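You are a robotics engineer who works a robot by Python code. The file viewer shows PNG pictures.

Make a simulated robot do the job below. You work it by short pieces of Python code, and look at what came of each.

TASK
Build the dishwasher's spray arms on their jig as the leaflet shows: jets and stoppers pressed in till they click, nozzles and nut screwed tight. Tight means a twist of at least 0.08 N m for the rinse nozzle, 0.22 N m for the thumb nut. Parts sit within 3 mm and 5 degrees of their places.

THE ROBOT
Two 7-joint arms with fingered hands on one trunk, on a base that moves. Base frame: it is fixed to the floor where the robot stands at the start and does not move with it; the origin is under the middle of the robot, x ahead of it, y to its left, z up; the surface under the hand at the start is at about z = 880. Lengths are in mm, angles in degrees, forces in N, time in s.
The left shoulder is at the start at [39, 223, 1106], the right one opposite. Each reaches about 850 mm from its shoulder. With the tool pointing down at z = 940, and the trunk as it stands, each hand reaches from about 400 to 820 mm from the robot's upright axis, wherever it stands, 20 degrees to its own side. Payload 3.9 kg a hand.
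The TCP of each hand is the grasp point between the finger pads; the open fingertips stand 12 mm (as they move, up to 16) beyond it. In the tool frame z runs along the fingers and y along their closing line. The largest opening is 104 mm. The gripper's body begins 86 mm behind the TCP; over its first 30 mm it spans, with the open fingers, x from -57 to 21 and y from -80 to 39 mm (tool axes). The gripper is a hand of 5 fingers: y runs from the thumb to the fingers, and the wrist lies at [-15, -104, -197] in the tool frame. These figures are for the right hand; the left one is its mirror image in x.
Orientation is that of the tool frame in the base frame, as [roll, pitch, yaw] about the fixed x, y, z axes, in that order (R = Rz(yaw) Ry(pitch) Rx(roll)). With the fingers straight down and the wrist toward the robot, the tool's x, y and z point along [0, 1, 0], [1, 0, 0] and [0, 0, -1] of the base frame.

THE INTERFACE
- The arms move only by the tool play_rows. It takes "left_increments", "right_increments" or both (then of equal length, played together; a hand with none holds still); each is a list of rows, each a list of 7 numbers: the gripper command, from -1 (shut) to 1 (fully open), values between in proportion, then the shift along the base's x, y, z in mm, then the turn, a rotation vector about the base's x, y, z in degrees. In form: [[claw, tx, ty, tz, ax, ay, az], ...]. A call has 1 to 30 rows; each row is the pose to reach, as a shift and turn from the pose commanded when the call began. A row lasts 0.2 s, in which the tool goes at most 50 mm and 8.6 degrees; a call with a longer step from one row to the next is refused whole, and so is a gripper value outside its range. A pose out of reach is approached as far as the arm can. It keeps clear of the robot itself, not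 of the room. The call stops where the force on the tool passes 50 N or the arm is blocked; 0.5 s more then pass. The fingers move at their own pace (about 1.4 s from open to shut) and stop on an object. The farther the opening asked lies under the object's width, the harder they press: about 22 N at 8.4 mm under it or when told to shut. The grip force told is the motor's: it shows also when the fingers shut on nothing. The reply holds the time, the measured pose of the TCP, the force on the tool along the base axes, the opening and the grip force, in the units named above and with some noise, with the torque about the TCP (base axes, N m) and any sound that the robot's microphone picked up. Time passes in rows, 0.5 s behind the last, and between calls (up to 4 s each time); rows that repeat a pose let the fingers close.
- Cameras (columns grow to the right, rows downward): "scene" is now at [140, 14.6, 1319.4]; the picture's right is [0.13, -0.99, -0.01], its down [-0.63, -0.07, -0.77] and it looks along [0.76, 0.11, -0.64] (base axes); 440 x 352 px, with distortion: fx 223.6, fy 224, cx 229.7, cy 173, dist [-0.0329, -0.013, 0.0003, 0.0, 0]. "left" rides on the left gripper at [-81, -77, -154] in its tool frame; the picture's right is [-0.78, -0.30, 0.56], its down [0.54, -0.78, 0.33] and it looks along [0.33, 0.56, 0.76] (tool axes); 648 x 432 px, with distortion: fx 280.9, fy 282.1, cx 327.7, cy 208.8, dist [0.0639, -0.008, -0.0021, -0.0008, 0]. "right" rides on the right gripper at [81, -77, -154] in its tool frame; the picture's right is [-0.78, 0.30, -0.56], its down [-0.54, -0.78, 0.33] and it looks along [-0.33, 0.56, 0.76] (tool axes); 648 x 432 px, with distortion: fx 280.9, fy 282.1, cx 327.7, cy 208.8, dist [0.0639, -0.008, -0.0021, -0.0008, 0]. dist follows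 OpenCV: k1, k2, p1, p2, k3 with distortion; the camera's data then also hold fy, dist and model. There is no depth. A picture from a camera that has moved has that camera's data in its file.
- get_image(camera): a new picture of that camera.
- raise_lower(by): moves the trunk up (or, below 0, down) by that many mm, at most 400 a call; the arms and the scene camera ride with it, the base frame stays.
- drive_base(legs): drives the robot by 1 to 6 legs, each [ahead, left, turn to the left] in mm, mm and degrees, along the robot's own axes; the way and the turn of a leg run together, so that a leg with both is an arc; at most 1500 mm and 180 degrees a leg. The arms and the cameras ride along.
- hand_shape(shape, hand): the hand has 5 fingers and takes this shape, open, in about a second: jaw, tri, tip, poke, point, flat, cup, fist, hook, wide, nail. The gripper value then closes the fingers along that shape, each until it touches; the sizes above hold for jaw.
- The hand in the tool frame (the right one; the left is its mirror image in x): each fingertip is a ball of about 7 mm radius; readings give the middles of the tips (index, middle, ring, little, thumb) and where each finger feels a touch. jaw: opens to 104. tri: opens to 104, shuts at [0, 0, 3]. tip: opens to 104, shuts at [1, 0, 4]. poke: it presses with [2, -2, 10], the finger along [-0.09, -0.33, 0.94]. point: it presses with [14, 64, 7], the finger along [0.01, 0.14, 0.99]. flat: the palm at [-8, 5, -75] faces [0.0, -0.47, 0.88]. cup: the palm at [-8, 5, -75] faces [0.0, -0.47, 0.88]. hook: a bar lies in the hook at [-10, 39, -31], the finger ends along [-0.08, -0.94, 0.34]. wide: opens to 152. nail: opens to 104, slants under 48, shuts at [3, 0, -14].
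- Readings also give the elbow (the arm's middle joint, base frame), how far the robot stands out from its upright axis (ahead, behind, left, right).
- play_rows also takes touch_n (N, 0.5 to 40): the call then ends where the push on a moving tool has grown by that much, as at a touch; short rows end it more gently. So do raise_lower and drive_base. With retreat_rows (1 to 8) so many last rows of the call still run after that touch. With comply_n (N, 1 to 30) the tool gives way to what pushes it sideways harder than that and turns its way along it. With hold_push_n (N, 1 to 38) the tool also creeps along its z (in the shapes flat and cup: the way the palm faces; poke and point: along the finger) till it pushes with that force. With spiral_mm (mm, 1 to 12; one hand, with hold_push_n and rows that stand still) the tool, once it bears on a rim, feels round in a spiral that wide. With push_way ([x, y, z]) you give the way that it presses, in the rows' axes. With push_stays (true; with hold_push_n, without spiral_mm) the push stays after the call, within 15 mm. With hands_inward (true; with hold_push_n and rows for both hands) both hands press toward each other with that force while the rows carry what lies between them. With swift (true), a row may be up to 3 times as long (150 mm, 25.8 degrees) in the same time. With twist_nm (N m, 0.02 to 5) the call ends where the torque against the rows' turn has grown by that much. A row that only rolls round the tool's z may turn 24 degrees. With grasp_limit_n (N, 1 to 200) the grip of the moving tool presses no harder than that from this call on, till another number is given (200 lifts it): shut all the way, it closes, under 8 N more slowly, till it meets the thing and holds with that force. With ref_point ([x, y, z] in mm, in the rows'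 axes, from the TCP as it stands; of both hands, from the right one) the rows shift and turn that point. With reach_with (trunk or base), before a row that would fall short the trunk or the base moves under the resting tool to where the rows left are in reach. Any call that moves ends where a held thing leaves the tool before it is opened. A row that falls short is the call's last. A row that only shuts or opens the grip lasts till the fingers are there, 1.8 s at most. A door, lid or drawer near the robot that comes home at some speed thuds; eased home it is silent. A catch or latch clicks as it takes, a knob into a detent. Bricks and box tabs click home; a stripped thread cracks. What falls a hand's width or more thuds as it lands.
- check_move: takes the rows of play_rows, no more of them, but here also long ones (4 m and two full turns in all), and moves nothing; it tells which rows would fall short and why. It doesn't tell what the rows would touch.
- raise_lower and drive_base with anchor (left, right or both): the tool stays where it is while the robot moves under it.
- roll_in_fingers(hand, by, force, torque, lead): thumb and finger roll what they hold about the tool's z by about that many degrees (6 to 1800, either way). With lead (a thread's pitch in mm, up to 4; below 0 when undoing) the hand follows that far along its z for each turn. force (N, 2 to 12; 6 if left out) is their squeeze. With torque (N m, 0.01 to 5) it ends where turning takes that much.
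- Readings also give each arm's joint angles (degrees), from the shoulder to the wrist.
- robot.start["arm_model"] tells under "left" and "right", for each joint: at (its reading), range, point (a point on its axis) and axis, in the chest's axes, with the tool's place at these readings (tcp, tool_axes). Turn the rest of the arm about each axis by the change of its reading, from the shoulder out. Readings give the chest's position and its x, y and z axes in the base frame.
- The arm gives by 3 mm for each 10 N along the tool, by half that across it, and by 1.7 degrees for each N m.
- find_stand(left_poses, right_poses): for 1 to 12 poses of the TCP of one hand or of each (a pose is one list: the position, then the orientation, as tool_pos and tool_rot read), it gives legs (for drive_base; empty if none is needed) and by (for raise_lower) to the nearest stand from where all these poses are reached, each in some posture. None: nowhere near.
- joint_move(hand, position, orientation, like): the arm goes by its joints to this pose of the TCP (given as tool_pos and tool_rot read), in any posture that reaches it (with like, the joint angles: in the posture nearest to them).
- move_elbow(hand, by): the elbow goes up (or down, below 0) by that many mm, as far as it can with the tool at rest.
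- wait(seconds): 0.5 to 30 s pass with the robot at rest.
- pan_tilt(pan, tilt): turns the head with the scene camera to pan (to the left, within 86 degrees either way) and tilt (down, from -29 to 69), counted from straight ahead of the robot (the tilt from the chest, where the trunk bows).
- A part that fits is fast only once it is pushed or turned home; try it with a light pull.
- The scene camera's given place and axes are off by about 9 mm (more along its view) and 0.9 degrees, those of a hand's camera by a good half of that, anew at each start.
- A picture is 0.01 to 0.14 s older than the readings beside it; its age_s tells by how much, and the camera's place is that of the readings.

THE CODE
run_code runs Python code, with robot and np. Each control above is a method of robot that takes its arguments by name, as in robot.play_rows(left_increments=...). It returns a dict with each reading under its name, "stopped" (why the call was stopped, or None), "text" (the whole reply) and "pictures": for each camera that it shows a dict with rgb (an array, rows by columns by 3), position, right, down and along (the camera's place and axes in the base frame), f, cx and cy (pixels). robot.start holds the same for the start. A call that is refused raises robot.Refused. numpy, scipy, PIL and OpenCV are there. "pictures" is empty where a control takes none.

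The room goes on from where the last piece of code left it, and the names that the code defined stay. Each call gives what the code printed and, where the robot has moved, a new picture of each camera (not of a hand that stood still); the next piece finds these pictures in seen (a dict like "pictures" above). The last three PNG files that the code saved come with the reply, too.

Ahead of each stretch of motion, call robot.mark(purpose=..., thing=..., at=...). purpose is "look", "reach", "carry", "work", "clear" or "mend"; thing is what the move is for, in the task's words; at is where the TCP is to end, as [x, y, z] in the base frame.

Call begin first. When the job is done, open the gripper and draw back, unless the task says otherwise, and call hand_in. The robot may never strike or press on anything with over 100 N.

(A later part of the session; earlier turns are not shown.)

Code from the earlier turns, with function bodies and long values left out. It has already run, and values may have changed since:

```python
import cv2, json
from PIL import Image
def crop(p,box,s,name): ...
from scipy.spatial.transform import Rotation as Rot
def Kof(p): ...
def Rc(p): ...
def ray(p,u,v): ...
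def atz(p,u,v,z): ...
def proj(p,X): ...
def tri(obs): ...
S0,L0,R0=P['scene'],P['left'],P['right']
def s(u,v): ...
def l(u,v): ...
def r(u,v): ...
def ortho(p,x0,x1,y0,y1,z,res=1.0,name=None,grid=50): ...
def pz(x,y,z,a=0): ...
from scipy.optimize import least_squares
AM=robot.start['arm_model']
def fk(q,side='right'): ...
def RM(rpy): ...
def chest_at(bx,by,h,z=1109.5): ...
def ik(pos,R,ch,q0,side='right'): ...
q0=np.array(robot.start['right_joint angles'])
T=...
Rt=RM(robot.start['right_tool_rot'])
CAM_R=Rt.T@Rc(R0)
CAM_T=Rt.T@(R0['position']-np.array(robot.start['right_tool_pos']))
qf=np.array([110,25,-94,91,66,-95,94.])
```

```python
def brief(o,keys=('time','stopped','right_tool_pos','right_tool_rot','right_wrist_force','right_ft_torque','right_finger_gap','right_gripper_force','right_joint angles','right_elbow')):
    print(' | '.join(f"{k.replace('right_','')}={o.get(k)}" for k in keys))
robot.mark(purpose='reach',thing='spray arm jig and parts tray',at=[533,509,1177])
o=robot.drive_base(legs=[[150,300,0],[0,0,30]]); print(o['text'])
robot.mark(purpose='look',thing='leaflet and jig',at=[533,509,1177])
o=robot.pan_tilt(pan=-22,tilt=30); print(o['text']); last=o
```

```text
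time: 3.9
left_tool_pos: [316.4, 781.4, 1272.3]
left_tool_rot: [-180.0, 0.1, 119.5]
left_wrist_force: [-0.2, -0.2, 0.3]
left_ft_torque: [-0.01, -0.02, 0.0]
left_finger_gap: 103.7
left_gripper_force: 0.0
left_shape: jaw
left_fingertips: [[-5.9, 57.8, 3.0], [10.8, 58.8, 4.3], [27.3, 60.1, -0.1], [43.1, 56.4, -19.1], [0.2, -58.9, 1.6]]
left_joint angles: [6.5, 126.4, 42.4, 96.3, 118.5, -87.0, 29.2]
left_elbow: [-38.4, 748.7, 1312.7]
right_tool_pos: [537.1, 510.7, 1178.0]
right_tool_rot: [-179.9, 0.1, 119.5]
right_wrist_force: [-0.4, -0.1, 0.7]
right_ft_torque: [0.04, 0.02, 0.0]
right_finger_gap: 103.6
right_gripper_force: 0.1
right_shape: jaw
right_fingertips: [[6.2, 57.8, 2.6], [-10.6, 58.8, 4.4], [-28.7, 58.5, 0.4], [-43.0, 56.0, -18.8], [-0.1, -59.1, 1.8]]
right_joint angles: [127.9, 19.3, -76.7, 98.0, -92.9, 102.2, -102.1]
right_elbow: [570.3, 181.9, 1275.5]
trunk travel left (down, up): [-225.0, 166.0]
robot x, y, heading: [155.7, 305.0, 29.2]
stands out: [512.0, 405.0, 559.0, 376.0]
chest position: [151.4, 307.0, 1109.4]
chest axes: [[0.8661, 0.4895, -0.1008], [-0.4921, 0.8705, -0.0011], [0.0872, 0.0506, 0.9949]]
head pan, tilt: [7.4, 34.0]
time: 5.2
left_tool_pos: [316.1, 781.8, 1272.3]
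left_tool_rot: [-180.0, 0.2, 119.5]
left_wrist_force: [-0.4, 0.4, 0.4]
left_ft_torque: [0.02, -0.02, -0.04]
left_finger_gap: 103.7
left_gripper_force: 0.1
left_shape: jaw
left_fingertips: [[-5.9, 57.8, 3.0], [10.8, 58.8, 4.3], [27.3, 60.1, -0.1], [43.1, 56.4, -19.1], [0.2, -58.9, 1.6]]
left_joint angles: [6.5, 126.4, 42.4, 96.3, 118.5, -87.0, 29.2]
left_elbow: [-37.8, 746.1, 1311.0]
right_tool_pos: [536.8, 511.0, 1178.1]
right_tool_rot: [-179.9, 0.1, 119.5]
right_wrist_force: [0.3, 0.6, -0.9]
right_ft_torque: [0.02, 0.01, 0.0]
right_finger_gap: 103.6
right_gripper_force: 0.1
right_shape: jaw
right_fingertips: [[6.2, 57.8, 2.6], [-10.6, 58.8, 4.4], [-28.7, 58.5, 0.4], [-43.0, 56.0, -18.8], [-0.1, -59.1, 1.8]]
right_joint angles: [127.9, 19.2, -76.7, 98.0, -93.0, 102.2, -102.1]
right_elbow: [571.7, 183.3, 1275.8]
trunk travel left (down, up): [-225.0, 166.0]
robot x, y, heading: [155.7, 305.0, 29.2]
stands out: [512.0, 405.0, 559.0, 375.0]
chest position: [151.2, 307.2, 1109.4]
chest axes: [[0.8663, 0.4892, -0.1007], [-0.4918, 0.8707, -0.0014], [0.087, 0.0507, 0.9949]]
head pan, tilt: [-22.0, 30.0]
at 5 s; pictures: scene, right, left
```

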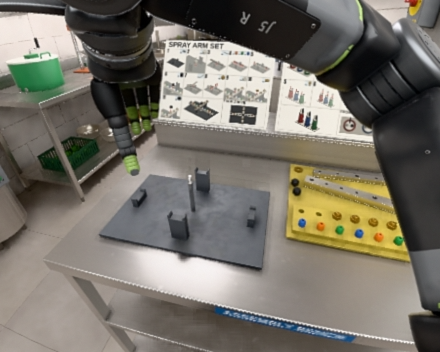

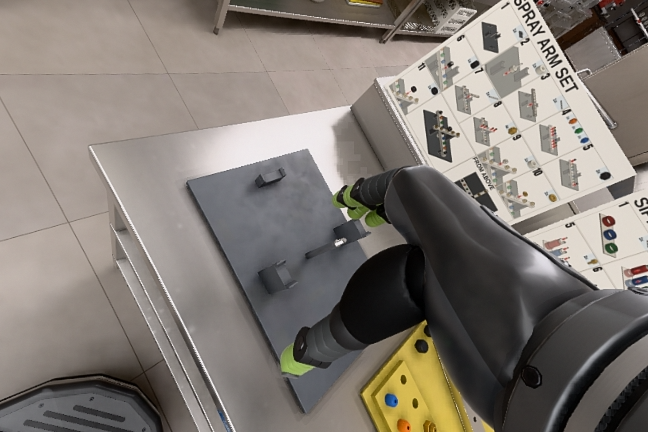

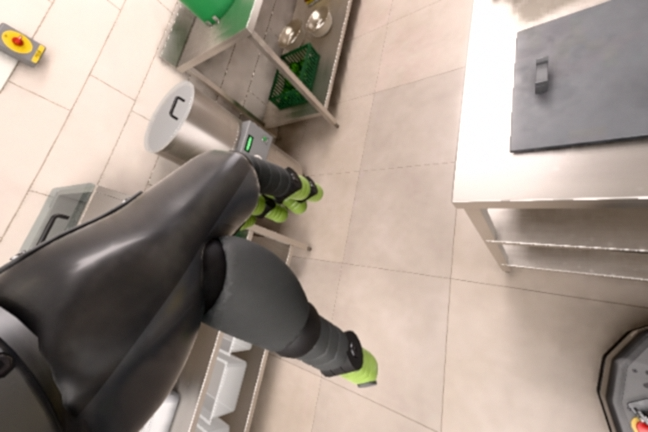

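```python
def snap(cam='right',n=6):
    ps=[]
    for i in range(n):
        o=robot.get_image(camera=cam); ps.append(o['pictures'][cam])
    p=dict(ps[0]); p['rgb']=np.clip(np.mean([q['rgb'].astype(float) for q in ps],0)+.5,0,255).astype('u1')
    for k in ('position','right','down','along'): p[k]=np.mean([q[k] for q in ps],0)
    p['spread']=np.std([q['position'] for q in ps],0)
    p['o']={k:v for k,v in o.items() if k!='pictures'}
    return p
R1=snap('right'); S1=snap('scene'); print(R1['spread'],R1['position'],R1['o'].keys(),R1['o']['text'])
im=Image.fromarray(R1['rgb']).crop((370,0,648,240)).resize((278*5,240*5),Image.LANCZOS); im.save('a.png')
crop(S1,(90,30,300,280),5,'b.png')
crop(R1,(180,140,380,420),4,'c.png')
```

```text
[0. 0. 0.] [ 428.6  543.8 1332.8] dict_keys(['stopped', 'text', 'taken']) taken
at 5 s; pictures: a.png, b.png, c.png
```

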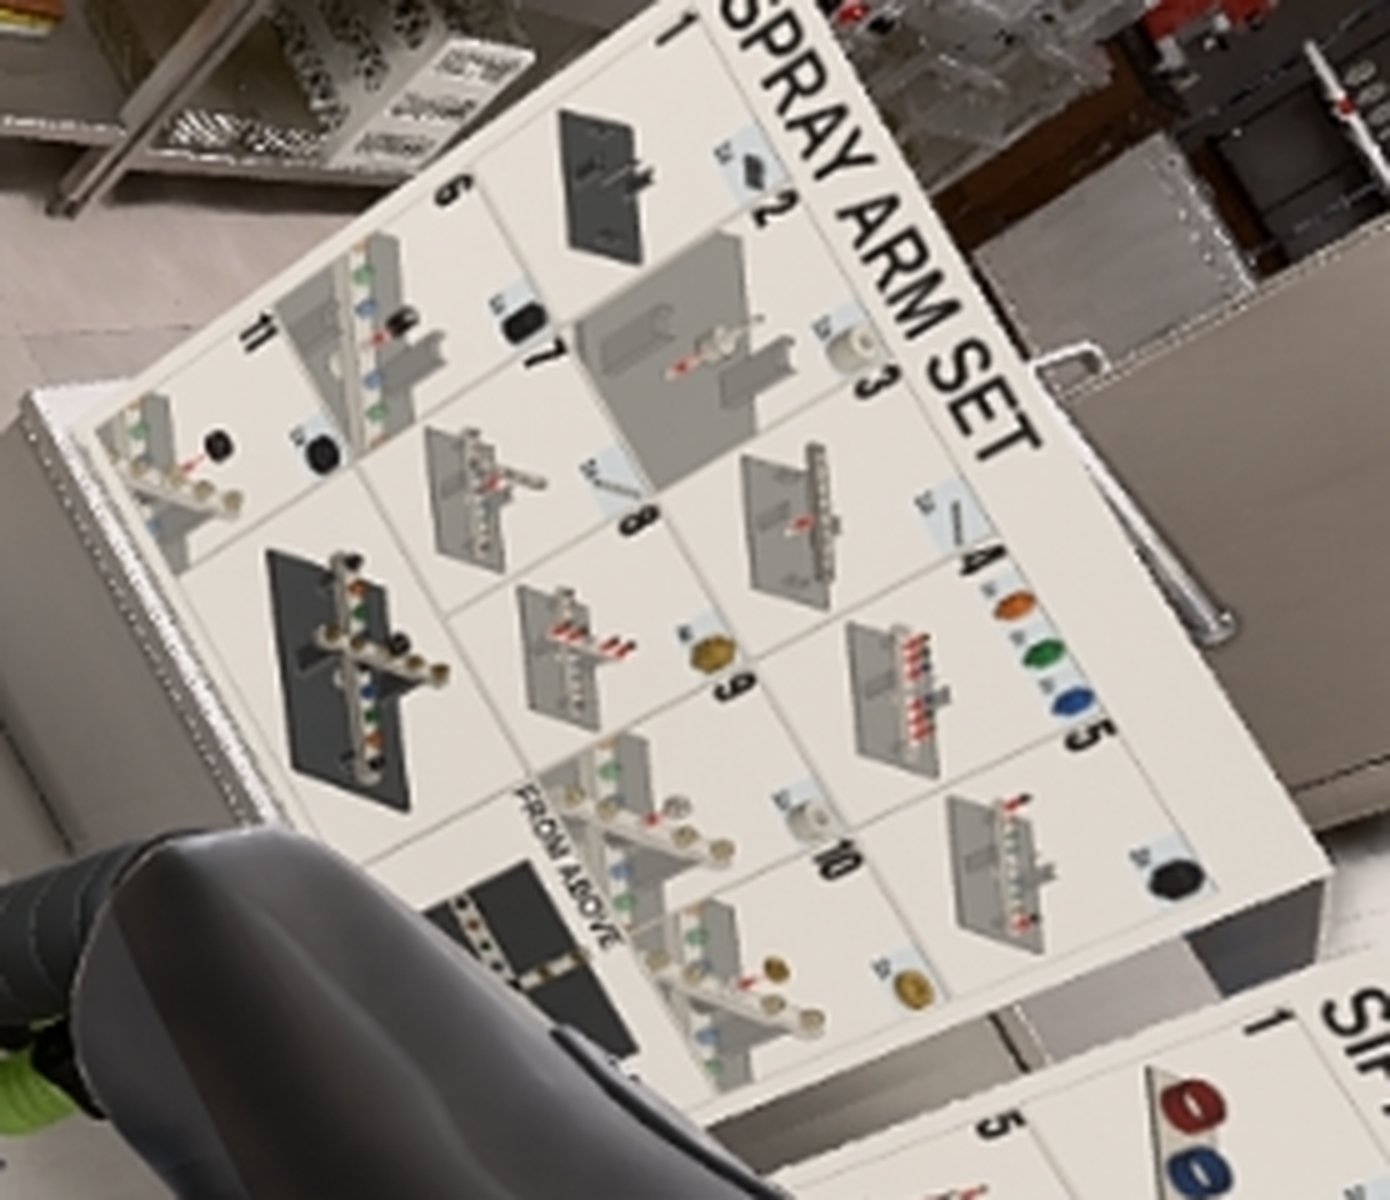

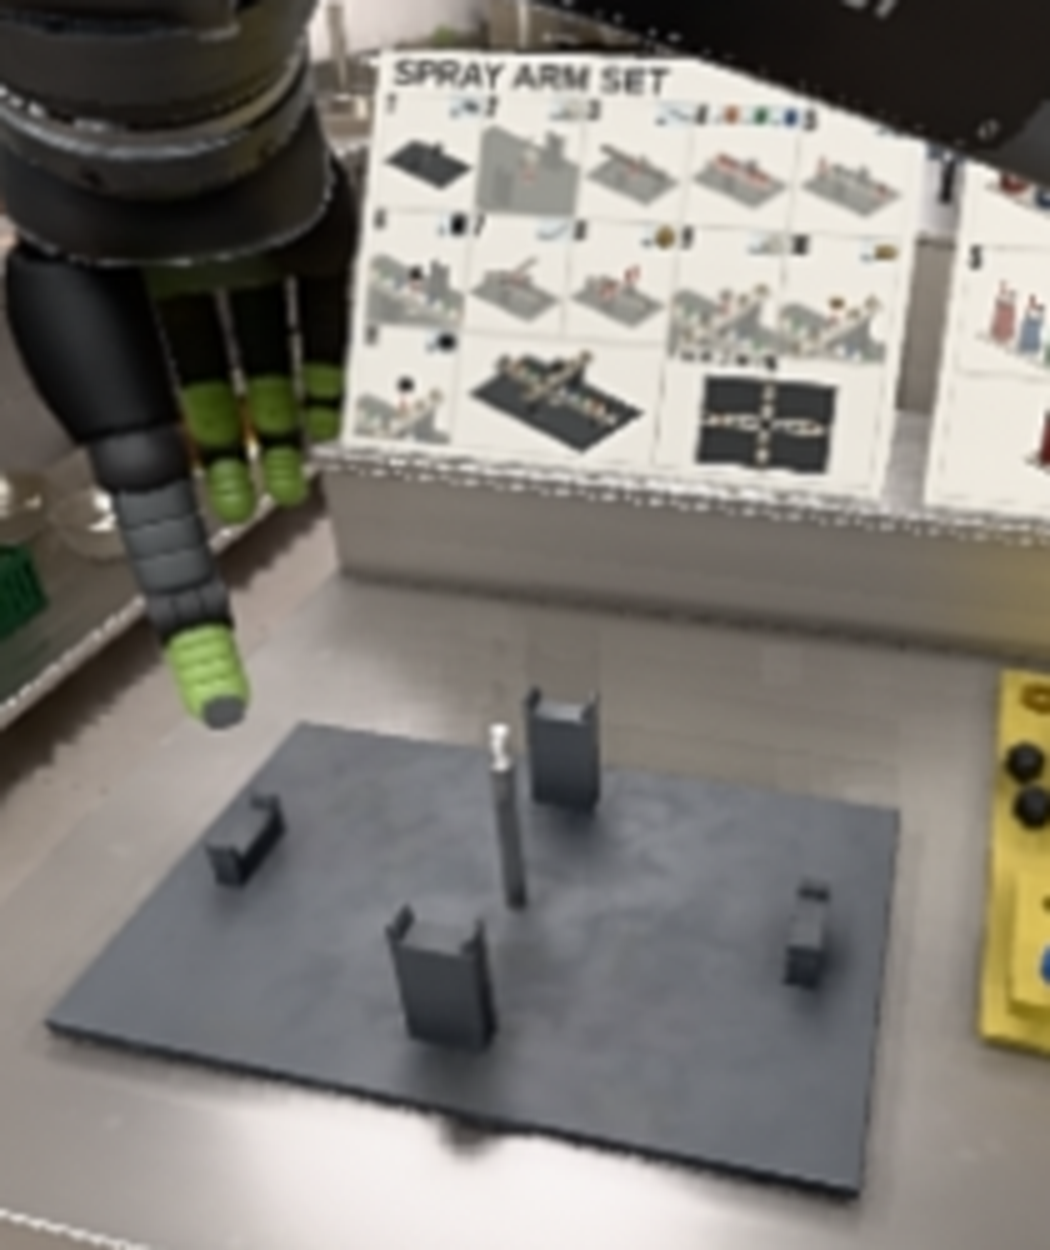

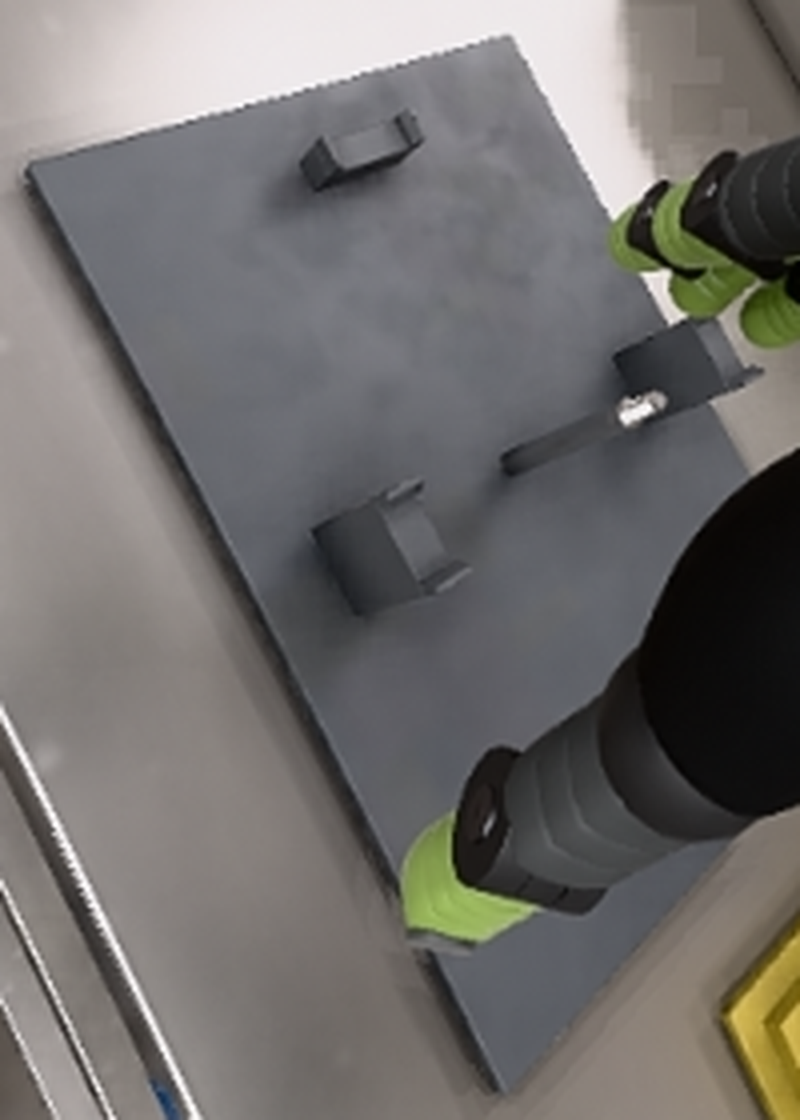

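```python
def und(p,uv):
    return cv2.undistortPoints(np.array(uv,float).reshape(-1,1,2),Kof(p),np.array(p['dist'],float))[:,0]
def rect(p,uv4,dst4,size):
    H=cv2.getPerspectiveTransform(np.float32(dst4),np.float32(und(p,uv4)))
    U,V=np.meshgrid(np.arange(size[0]),np.arange(size[1]))
    w=H[2,0]*U+H[2,1]*V+H[2,2]; xn=(H[0,0]*U+H[0,1]*V+H[0,2])/w; yn=(H[1,0]*U+H[1,1]*V+H[1,2])/w
    r2=xn*xn+yn*yn;k1,k2,p1,p2,k3=p['dist']; f=1+k1*r2+k2*r2*r2
    u=(xn*f+2*p1*xn*yn+p2*(r2+2*xn*xn))*p['f']+p['cx']; v=(yn*f+p1*(r2+2*yn*yn)+2*p2*xn*yn)*p['fy']+p['cy']
    return cv2.remap(p['rgb'],u.astype('f4'),v.astype('f4'),cv2.INTER_LANCZOS4)
q=lambda u,v:(370+u/5-.4,v/5-.4)
im=rect(R1,[q(693,2),q(1215,888),q(948,1000),q(470,178)],[(40,130),(1640,130),(1640,480),(40,480)],(1680,1200))
Image.fromarray(im).save('a.png')
```

```text
at 5 s; pictures: a.png
```

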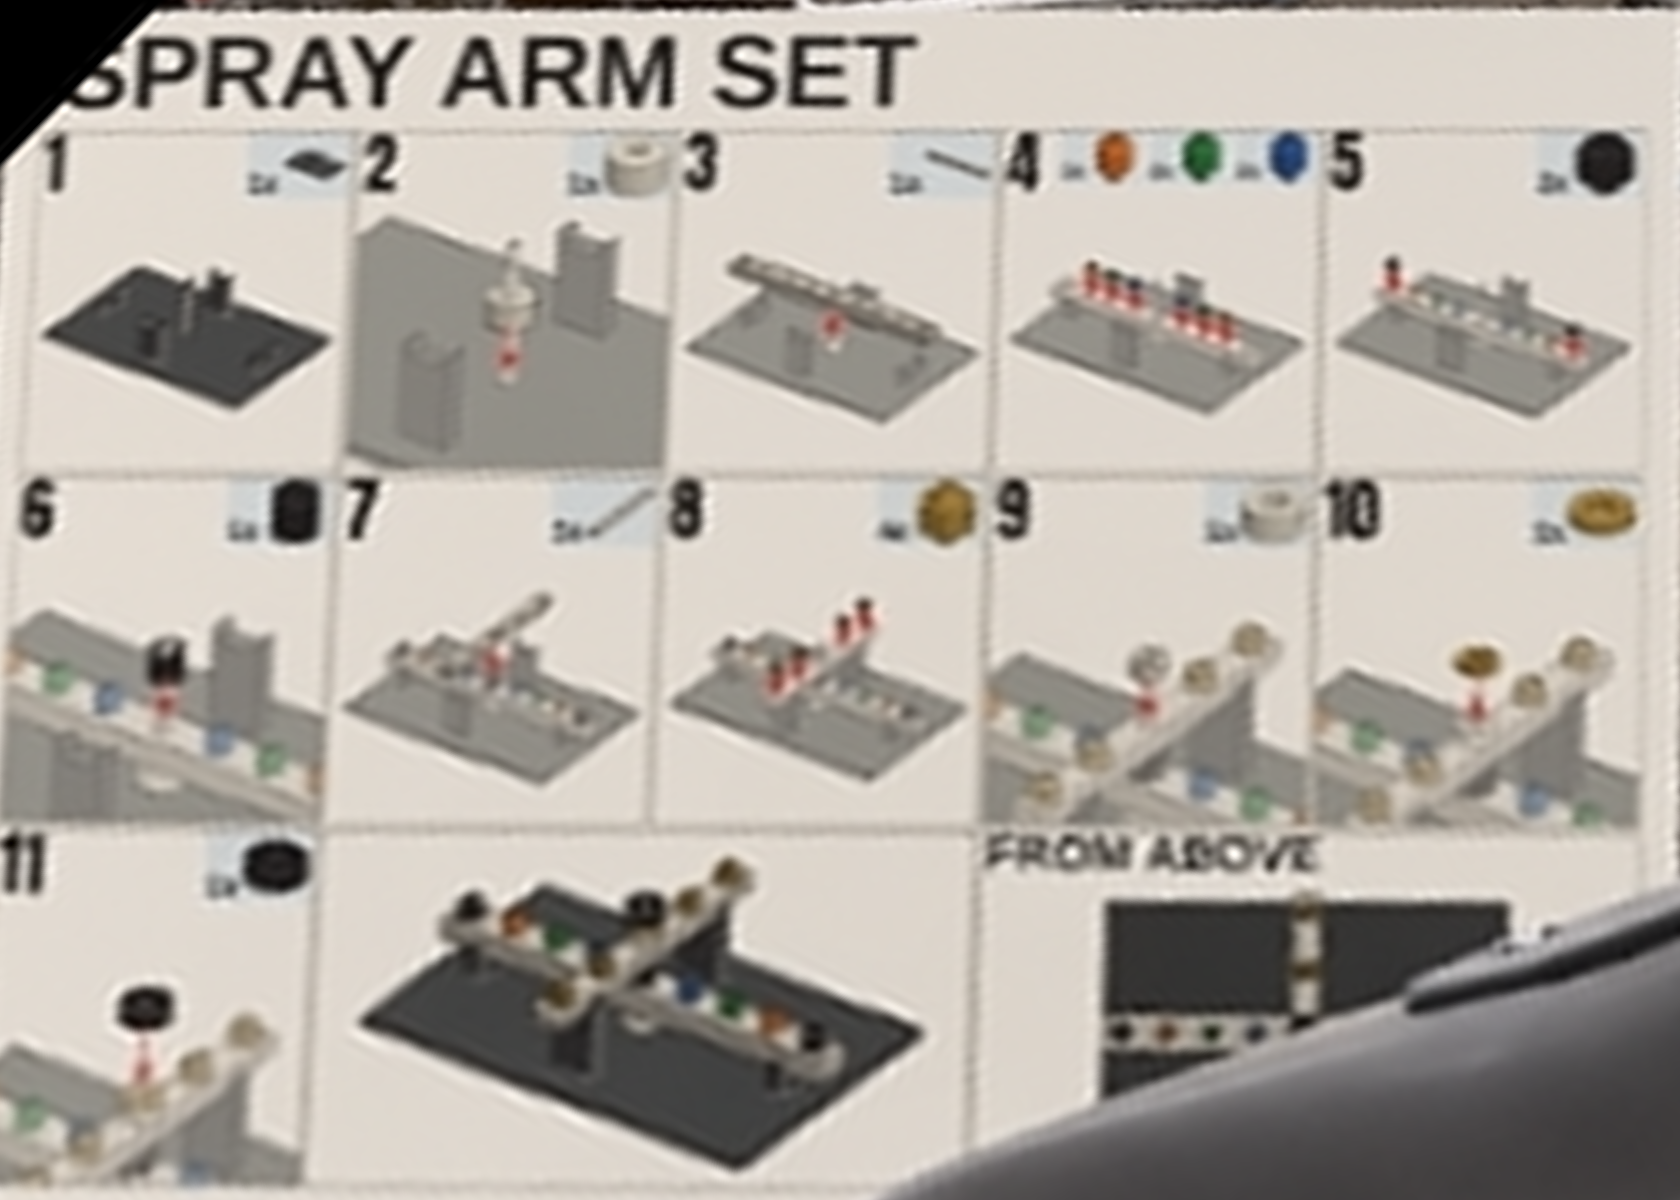

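```python
r1=lambda u,v:(R1,180+u/4-.4,140+v/4-.4)
s1=lambda u,v:(S1,90+u/5-.4,30+v/5-.4)
print('sp top',tri([r1(658,402),s1(499,727),s(302,503)]))
print('sp base',tri([r1(510,463),s1(516,903),s(350,624)]))
print('FL',tri([r1(27,163),s1(47,1019),s(55,697)]))
print('FR',tri([r1(505,1092),s1(860,1188),s(495,755)]))
print('BL',tri([r1(512,37),s1(300,722),s(255,535)]))
print('near saddle seat',tri([r1(418,540),s1(437,935)]))
print('left saddle seat',tri([r1(368,145),s1(240,828)]))
Rt=RM(last['right_tool_rot']); print(Rt.T@(R1['position']-np.array(last['right_tool_pos'])), Rot.from_matrix((Rt.T@Rc(R1))@CAM_R.T).as_rotvec(degrees=True))
CH=(np.array(last['chest position']),np.array(last['chest axes']).T)
qs=np.array(last['right_joint angles'])
tgt=(730,330,1120);a=20
qe,e,el=ik(tgt,RM([180,0,90+a]),CH,qf); print(qe,e,el)
for t in np.linspace(0,1,11):
    p,Rr,pts=fk(qs+(qe-qs)*t); print(round(t,1),CH[1]@p+CH[0],(CH[1]@Rr)[:,2],CH[1]@pts[5]+CH[0])
```

```text
sp top (array([ 706.56,  481.52, 1004.21]), [2.21, 5.68, 3.63])
sp base (array([706.97, 480.78, 888.61]), [1.17, 3.99, 2.9])
FL (array([599.93, 691.48, 875.94]), [1.79, 4.27, 2.59])
FR (array([565.49, 292.82, 887.8 ]), [3.56, 4.8, 1.5])
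BL (array([850.06, 665.8 , 884.94]), [1.8, 3.2, 4.01])
near saddle seat (array([612.81, 487.62, 962.86]), [2.57, 2.57])
left saddle seat (array([711.76, 634.45, 918.93]), [0.61, 0.61])
[  81.56  -78.29 -154.71] [ 0.13 -0.04 -0.02]
[120.21  53.23 -83.   101.95  78.55 -93.03  55.87] 0.0013872449867114167 [ 586.14    7.13 1196.01]
0.0 [ 537.39  509.33 1179.86] [ 0. -0. -1.] [ 453.69  444.93 1377.11]
0.1 [ 469.13  548.76 1184.17] [-0.45  0.27 -0.85] [ 476.22  432.17 1375.01]
0.2 [ 413.56  574.72 1235.88] [-0.77  0.47 -0.43] [ 498.02  418.46 1371.94]
0.3 [ 401.56  587.88 1318.91] [-0.78  0.61  0.14] [ 519.01  403.86 1367.94]
0.4 [ 446.12  588.34 1400.91] [-0.43  0.67  0.6 ] [ 539.11  388.39 1363.04]
0.5 [ 536.45  575.27 1448.46] [0.14 0.65 0.75] [ 558.24  372.1  1357.28]
0.6 [ 643.56  547.99 1441.92] [0.66 0.55 0.51] [ 576.33  355.05 1350.71]
0.7 [ 733.44  507.21 1382.73] [0.92 0.4  0.02] [ 593.31  337.27 1343.38]
0.8 [ 780.73  455.27 1290.68] [ 0.83  0.24 -0.51] [ 609.1   318.83 1335.33]
0.9 [ 776.76  395.29 1194.31] [ 0.46  0.1  -0.88] [ 623.66  299.79 1326.63]
1.0 [ 729.95  330.   1120.  ] [-0.  0. -1.] [ 636.93  280.19 1317.32]
at 5 s; pictures: none, as the robot has not moved
```

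```python
robot.mark(purpose='reach',thing='large white bush',at=[730,330,1120])
try:
    o=robot.joint_move(hand='right',position=[730,330,1120],orientation=[180,0,110],like=[float(x) for x in qe]); print(o['text']); last=o
except robot.Refused as e: print('refused',e)
```

```text
time: 10.2
left_tool_pos: [316.4, 781.7, 1273.7]
left_tool_rot: [-180.0, 0.1, 119.5]
left_wrist_force: [0.1, -0.6, 0.8]
left_ft_torque: [0.0, -0.02, -0.02]
left_finger_gap: 103.7
left_gripper_force: 0.1
left_shape: jaw
left_fingertips: [[-5.9, 57.8, 3.0], [10.8, 58.8, 4.3], [27.3, 60.1, -0.1], [43.1, 56.4, -19.1], [0.2, -58.9, 1.6]]
left_joint angles: [6.7, 126.6, 42.6, 95.7, 118.7, -87.4, 28.9]
left_elbow: [-39.7, 746.6, 1309.7]
right_tool_pos: [731.6, 329.7, 1119.5]
right_tool_rot: [-180.0, -0.3, 110.1]
right_wrist_force: [0.3, -0.8, 0.3]
right_ft_torque: [0.0, 0.0, 0.01]
right_finger_gap: 103.7
right_gripper_force: 0.2
right_shape: jaw
right_fingertips: [[6.2, 57.8, 2.6], [-10.6, 58.8, 4.4], [-28.2, 59.8, 0.5], [-43.0, 56.0, -18.8], [-0.1, -59.1, 1.8]]
right_joint angles: [119.4, 53.1, -81.0, 101.6, 78.3, -94.0, 55.5]
right_elbow: [588.3, 9.8, 1191.2]
trunk travel left (down, up): [-225.0, 166.0]
robot x, y, heading: [155.7, 305.0, 29.2]
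stands out: [591.0, 406.0, 557.0, 544.0]
chest position: [152.4, 306.2, 1105.8]
chest axes: [[0.866, 0.4891, -0.104], [-0.4918, 0.8707, -0.0002], [0.0905, 0.0513, 0.9946]]
head pan, tilt: [-22.0, 29.9]
at 10 s; pictures: scene, right
```

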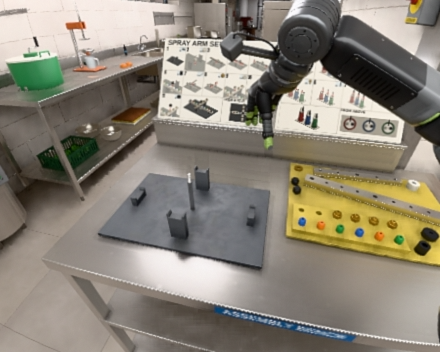

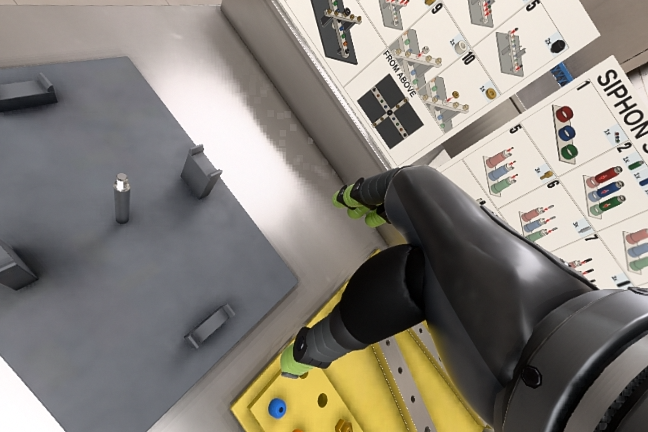

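```python
R2=snap('right'); S2=snap('scene'); R2['tool']=(last['right_tool_pos'],last['right_tool_rot'])
crop(R2,(300,0,510,160),7,'a.png')
crop(R2,(0,40,320,370),4,'b.png')
crop(R2,(100,160,150,230),14,'c.png')
Rt=RM(last['right_tool_rot']); print(Rt.T@(R2['position']-np.array(last['right_tool_pos'])), Rot.from_matrix((Rt.T@Rc(R2))@CAM_R.T).as_rotvec(degrees=True))
```

```text
[  81.97  -78.91 -154.17] [0.12 0.1  0.13]
at 10 s; pictures: a.png, b.png, c.png
```

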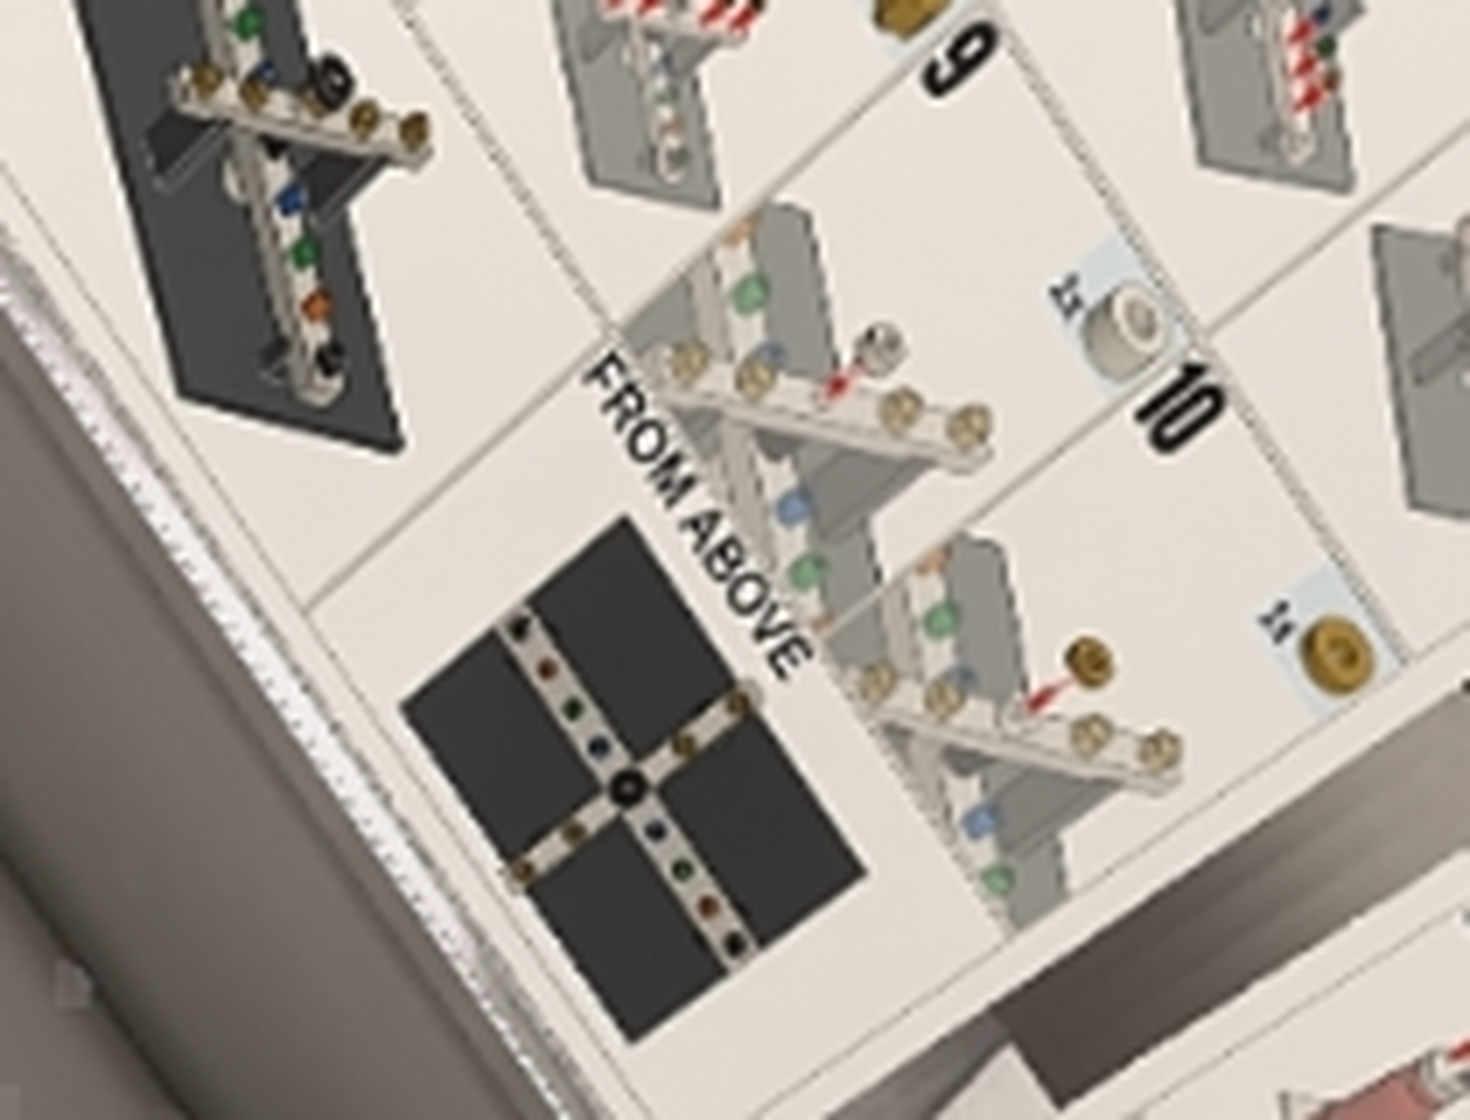

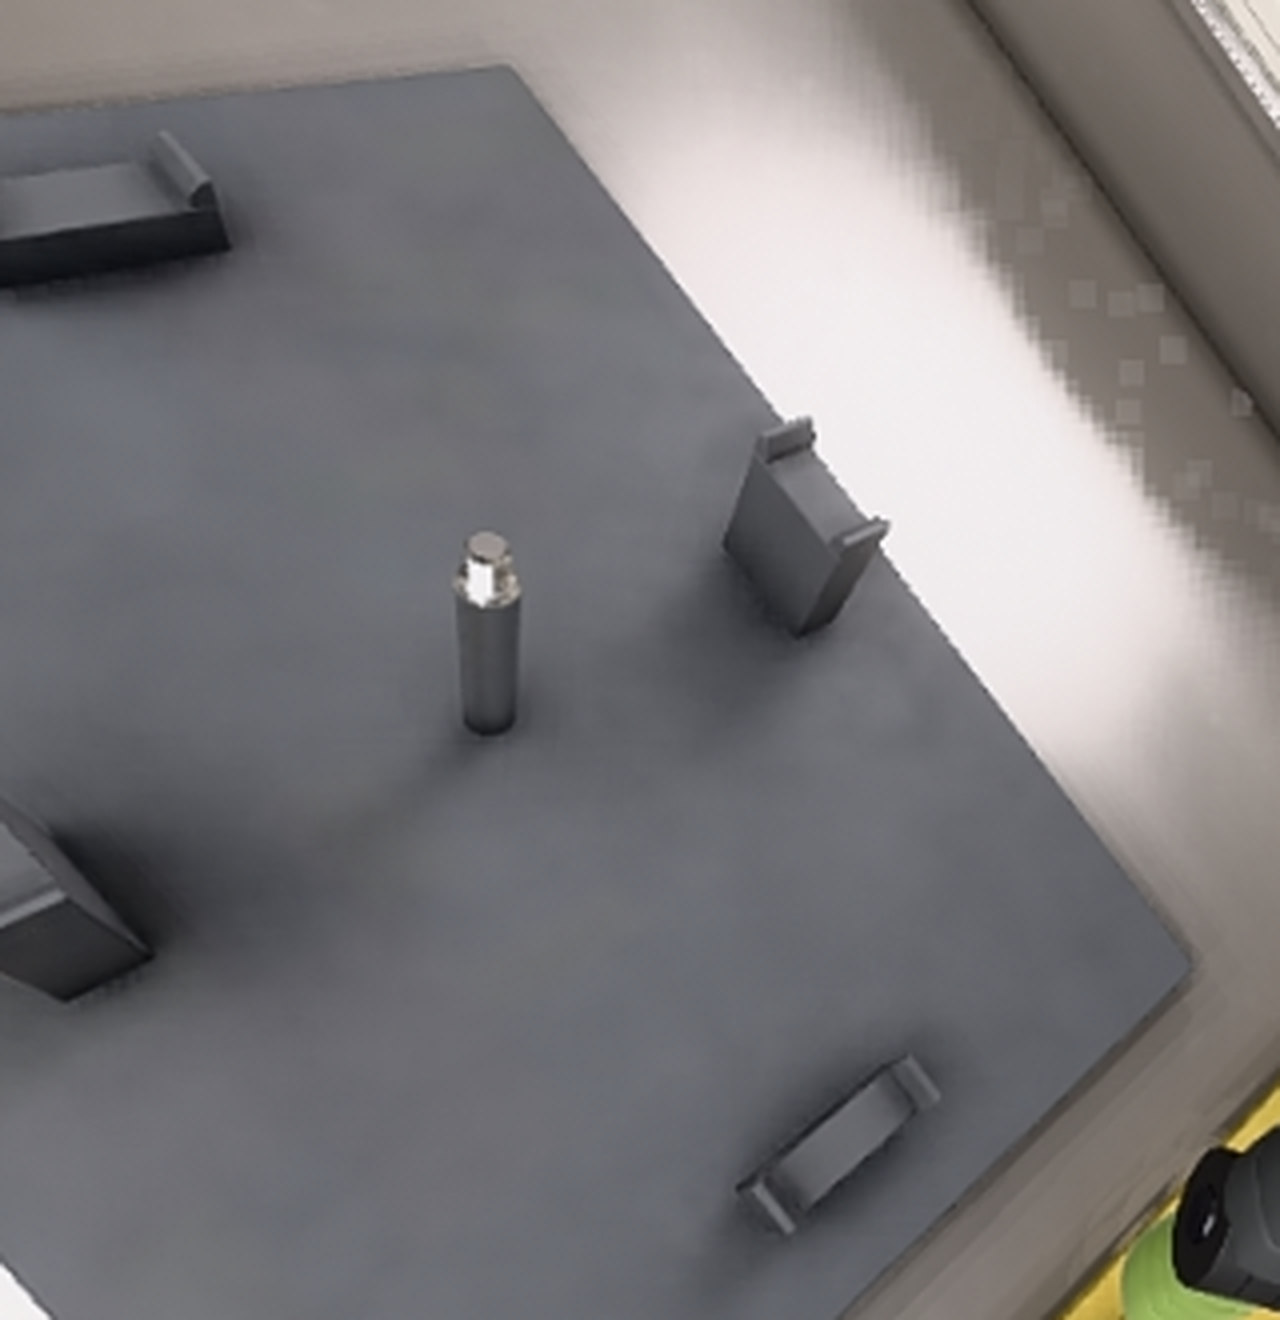

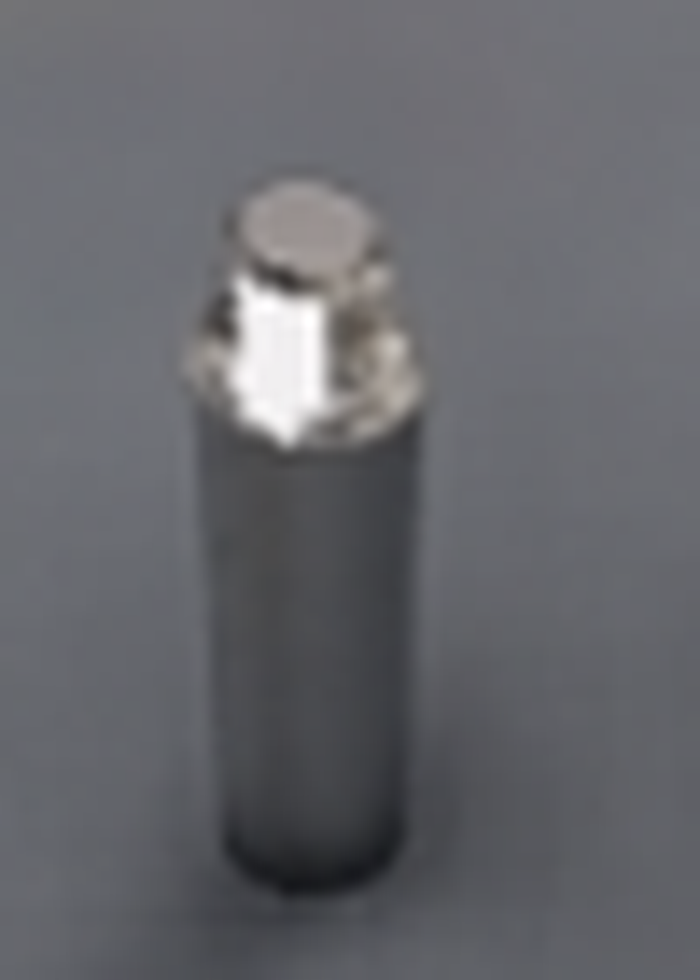

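```python
print(last['pictures'].keys(), [ (k,v['position']) for k,v in last['pictures'].items()], R2['position'])
def Rdown(a): return RM([180,0,90+a])
def cur():
    return np.array(last['right_tool_pos'],float), RM(last['right_tool_rot'])
def yaw_of(R): return np.degrees(np.arctan2(R[1,1],R[0,1]))
GRIP=1.0
def gap2g(w): return float(np.clip(w/52.-1,-1,1))
def mkrows(pts,R1_=None,g=None,vmax=44,acc=16,blend=35,wmax=7.5,p0=None,R0_=None,gspan=(0,1),rspan=(0,1),vend=0):
    P0,Ra=cur()
    if p0 is not None: P0=np.array(p0,float)
    if R0_ is not None: Ra=R0_
    W=[P0]+[np.array(p,float) for p in pts]
    dense=[W[0]]
    for i in range(1,len(W)-1):
        a,b,c=W[i-1],W[i],W[i+1]
        la,lc=np.linalg.norm(a-b),np.linalg.norm(c-b)
        bl=blend[i-1] if isinstance(blend,(list,tuple)) else blend
        ra=min(bl,la*(0.5 if i>1 else 0.9)); rc=min(bl,lc*(0.5 if i<len(W)-2 else 0.9))
        A=b+(a-b)/max(la,1e-9)*ra; C=b+(c-b)/max(lc,1e-9)*rc
        for t in np.linspace(0,1,15): dense.append((1-t)**2*A+2*t*(1-t)*b+t*t*C)
    dense.append(W[-1]); dense=np.array(dense)
    sl=np.r_[0,np.cumsum(np.linalg.norm(np.diff(dense,axis=0),axis=1))]; L=sl[-1]
    rv=np.zeros(3) if R1_ is None else Rot.from_matrix(R1_@Ra.T).as_rotvec(degrees=True)
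    ang=np.linalg.norm(rv)/(rspan[1]-rspan[0])
    Le=max(L,ang/wmax*vmax,1e-6)
    for n in range(1,200):
        k=np.arange(1,n+1); v=np.minimum(np.minimum(k*acc,(n+1-k)*acc*0.75+vend),vmax)
        if v.sum()>=Le: break
    u=np.cumsum(v)/v.sum()
    g1=GRIP if g is None else g
    rows=[]
    for t in u:
        p=np.array([np.interp(t*L,sl,dense[:,j]) for j in range(3)])-P0
        tg=np.clip((t-gspan[0])/(gspan[1]-gspan[0]),0,1); tr=np.clip((t-rspan[0])/(rspan[1]-rspan[0]),0,1)
        rows.append([float(GRIP+(g1-GRIP)*tg)]+[float(x) for x in p]+[float(x) for x in rv*tr])
    return rows
def play(rows,show=True,**kw):
    global last,GRIP
    o=robot.play_rows(right_increments=rows,**kw); last=o; GRIP=rows[-1][0]
    if show: rep(o)
    return o
def rep(o):
    skip=('left_','trunk travel','robot x','stands out','chest','head pan')
    print(' | '.join(l.replace('right_','') for l in o['text'].split('\n') if not l.startswith(skip)))
def go(pts,a=None,g=None,kw={},**k):
    if np.ndim(pts)==1: pts=[pts]
    R_=None if a is None else (a if isinstance(a,np.ndarray) else Rdown(a))
    return play(mkrows(pts,R_,g,**k),**kw)
def shape(sh):
    global last,GRIP
    o=robot.hand_shape(shape=sh,hand='right'); last=o; GRIP=1.0; rep(o); return o
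def look(n=5):
    p=snap('right',n); p['tool']=cur(); p['tips']=last['right_fingertips']; return p
robot.mark(purpose='reach',thing='large white bush',at=[790,60,1050])
shape('tri')
go([790,60,1050],-8,g=gap2g(70))
R3=look()
Rt=cur()[1]; print(Rt.T@(R3['position']-cur()[0]), Rot.from_matrix((Rt.T@Rc(R3))@CAM_R.T).as_rotvec(degrees=True), last['pictures']['right']['position'] if 'right' in last['pictures'] else None,R3['position'])
crop(R3,(0,0,648,432),2,'a.png')
```

```text
dict_keys([]) [] [ 629.6  378.8 1274.1]
time: 11.1 | tool_pos: [731.8, 330.2, 1119.5] | tool_rot: [-180.0, -0.2, 110.1] | wrist_force: [-0.5, 0.9, -0.3] | ft_torque: [0.0, 0.03, -0.01] | finger_gap: 101.7 | gripper_force: 0.1 | shape: tri | fingertips: [[8.9, 57.6, 3.7], [-8.6, 59.1, 3.8], [-24.9, -6.8, -52.4], [-36.3, -8.5, -55.0], [-0.1, -59.1, 1.8]] | joint angles: [119.4, 53.1, -81.1, 101.6, 78.2, -94.0, 55.5] | elbow: [590.1, 9.0, 1190.2]
time: 14.2 | tool_pos: [787.5, 59.2, 1048.5] | tool_rot: [179.9, 0.4, 82.2] | wrist_force: [0.4, 0.1, -0.3] | ft_torque: [0.0, 0.0, 0.04] | finger_gap: 72.8 | gripper_force: 0.1 | shape: tri | fingertips: [[7.6, 43.2, 4.2], [-9.2, 42.3, 3.9], [-25.1, -6.5, -55.7], [-36.5, -7.9, -61.2], [0.2, -42.4, 3.2]] | joint angles: [110.5, 86.5, -79.6, 104.5, 67.1, -91.7, 49.8] | elbow: [488.0, -133.8, 1118.9] | right joints allow a turn about the tool's z of: [40.0, -130.0]
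[  79.22  -75.93 -154.99] [0.2  0.19 0.06] None [ 722.9  149.1 1202.8]
at 14 s; pictures: scene, right, a.png
```

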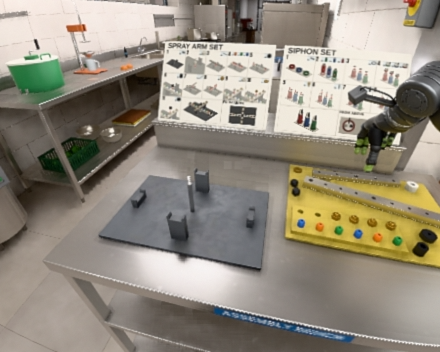

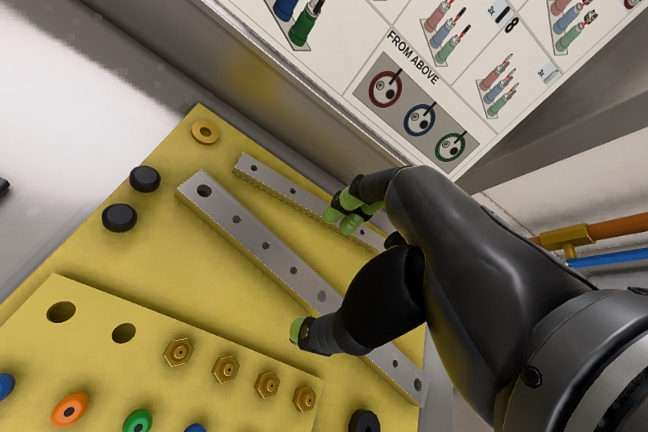

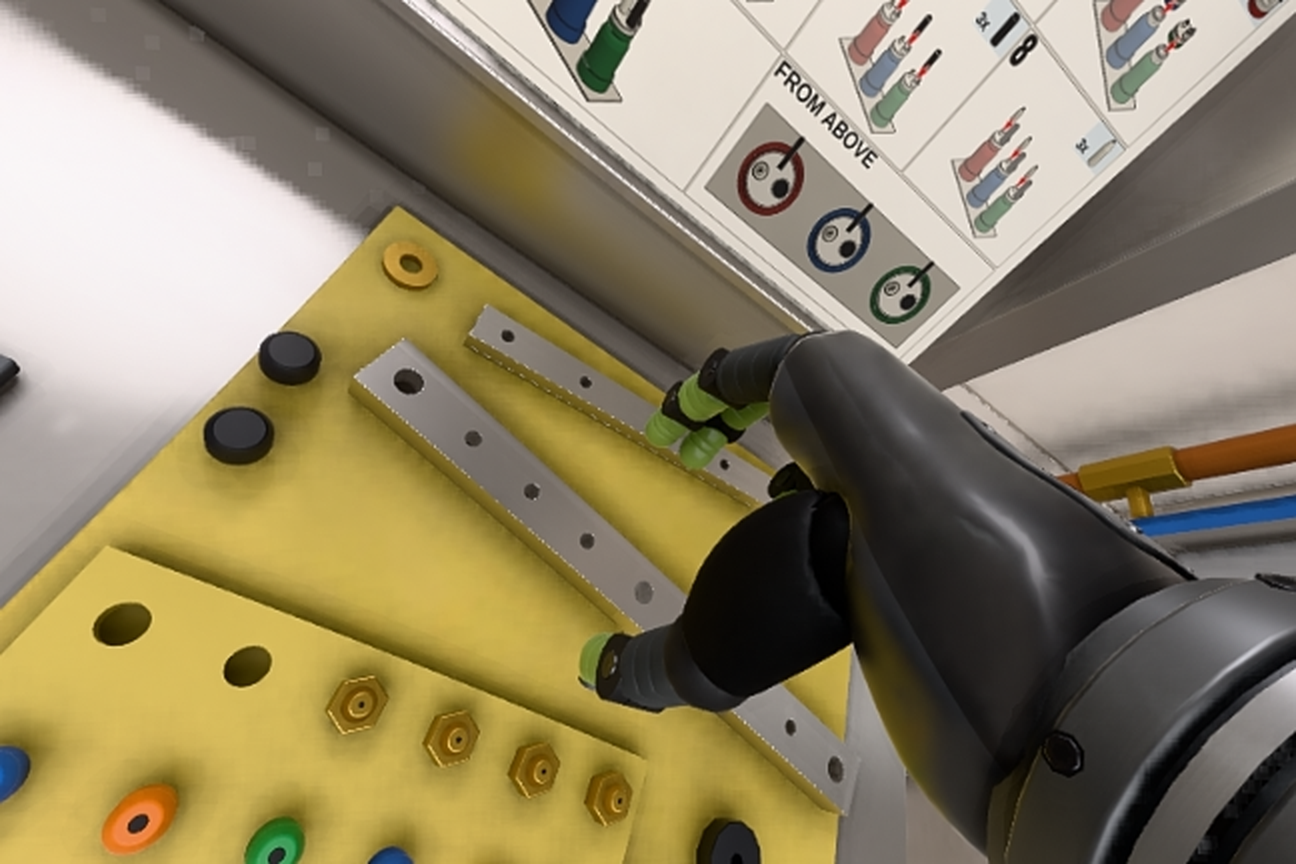

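```python
def toolfromcam(p,T=np.array([81,-77,-154.])):
    Rt=Rc(p)@CAM_R.T; return p['position']-Rt@T, Rot.from_matrix(Rt).as_euler('xyz',degrees=True)
print(toolfromcam(R3), toolfromcam(seen['right']))
for i in range(3):
    o=robot.wait(seconds=0.5); p=robot.get_image(camera='right')['pictures']['right']
    print(o['time'],o['right_tool_pos'],o['right_tool_rot'],toolfromcam(p),o['chest position'],o['right_joint angles'])
last=o
```

```text
(array([ 787.74,   57.81, 1048.94]), array([-179.9 ,    0.21,   82.14])) (array([ 787.74,   57.81, 1048.94]), array([-179.9 ,    0.21,   82.14]))
14.7 [787.4, 59.5, 1048.7] [179.9, 0.4, 82.2] (array([ 787.68,   58.07, 1049.04]), array([-179.9 ,    0.19,   82.15])) [150.0, 303.6, 1111.6] [110.5, 86.4, -79.6, 104.5, 67.1, -91.7, 49.8]
15.2 [787.4, 59.5, 1048.7] [179.9, 0.4, 82.2] (array([ 787.6 ,   58.08, 1049.14]), array([-179.91,    0.19,   82.16])) [150.0, 303.6, 1111.6] [110.5, 86.4, -79.6, 104.5, 67.1, -91.7, 49.8]
15.7 [787.4, 59.5, 1048.7] [179.9, 0.4, 82.2] (array([ 787.58,   58.07, 1049.14]), array([-179.9 ,    0.19,   82.15])) [150.0, 303.6, 1111.6] [110.5, 86.4, -79.6, 104.5, 67.1, -91.7, 49.8]
at 16 s; pictures: scene
```

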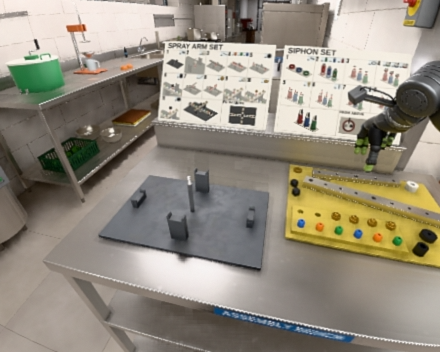

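```python
R3=look()
print(tri([r(987,580),s(1122,518),(S2,414,182)]))
for z in (900,910,920): print(z,atz(R0,130+987/4-.4,10+580/4-.4,z))
r3=lambda u,v:(R3,u/2-.25,v/2-.25)
for nm,ob in {'washer':[r(523,137),r3(410,264)],'longL':[r(516,225),r3(408,381)],'longC':[r(740,514),r3(644,593)],'shortL':[r(619,229),r3(508,336)],'rackhole':[r(278,321),r3(122,623)],'trayBL':[r(513,82),r3(397,206)],'noz1':[r(460,447),r3(362,704)]}.items(): print(nm,tri(ob))
rows=mkrows([[880,-190,975]],Rdown(-35),gap2g(60)); print(len(rows)); print(robot.check_move(right_increments=rows)['text'])
```

```text
(array([ 888.89, -177.78,  924.93]), [12.05, 1.49, 10.95])
900 [ 903.05 -194.23  900.  ]
910 [ 890.48 -188.13  910.  ]
920 [ 877.91 -182.03  920.  ]
washer (array([947.29, 166.06, 888.06]), [0.54, 0.54])
longL (array([867.57, 139.01, 905.38]), [0.6, 0.6])
longC (array([804.93, -30.04, 905.77]), [0.53, 0.53])
shortL (array([926.88,  99.97, 899.9 ]), [0.5, 0.5])
rackhole (array([732.49, 186.71, 893.44]), [0.54, 0.54])
trayBL (array([984.91, 188.11, 882.87]), [0.22, 0.22])
noz1 (array([721.17,  98.26, 911.52]), [0.1, 0.1])
9
every row is in reach
right fingertips at the last pose, as now bent (base frame): [[920.0, -207.0, 973.0], [910.0, -221.0, 973.0], [861.0, -206.0, 1032.0], [853.0, -215.0, 1039.0], [846.0, -165.0, 974.0]]
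at 16 s; pictures: scene
```

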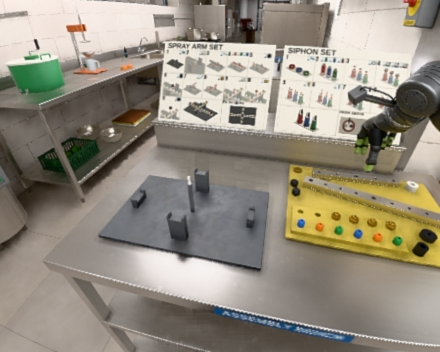

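```python
robot.mark(purpose='reach',thing='large white bush',at=[886,-186,960])
go([[850,-120,1010],[886,-186,960]],-35,g=gap2g(58),blend=60)
R4=look(); print(toolfromcam(R4))
crop(R4,(180,160,400,380),5,'a.png')
```

```text
time: 17.9 | tool_pos: [888.0, -186.0, 962.1] | tool_rot: [-179.6, -0.3, 54.6] | wrist_force: [-0.7, 0.6, -0.4] | ft_torque: [0.03, -0.01, 0.0] | finger_gap: 59.8 | gripper_force: 0.2 | shape: tri | fingertips: [[8.6, 36.1, 4.1], [-8.9, 36.8, 3.3], [-25.1, -6.5, -55.7], [-36.5, -7.9, -61.0], [-0.2, -37.9, 3.7]] | joint angles: [97.7, 85.4, -80.7, 58.7, 61.7, -70.6, 39.6] | elbow: [496.1, -131.9, 1114.4] | right joints allow a turn about the tool's z of: [60.0, -60.0]
(array([ 888.26, -185.1 ,  961.25]), array([-179.42,   -0.41,   54.68]))
at 18 s; pictures: scene, right, a.png
```

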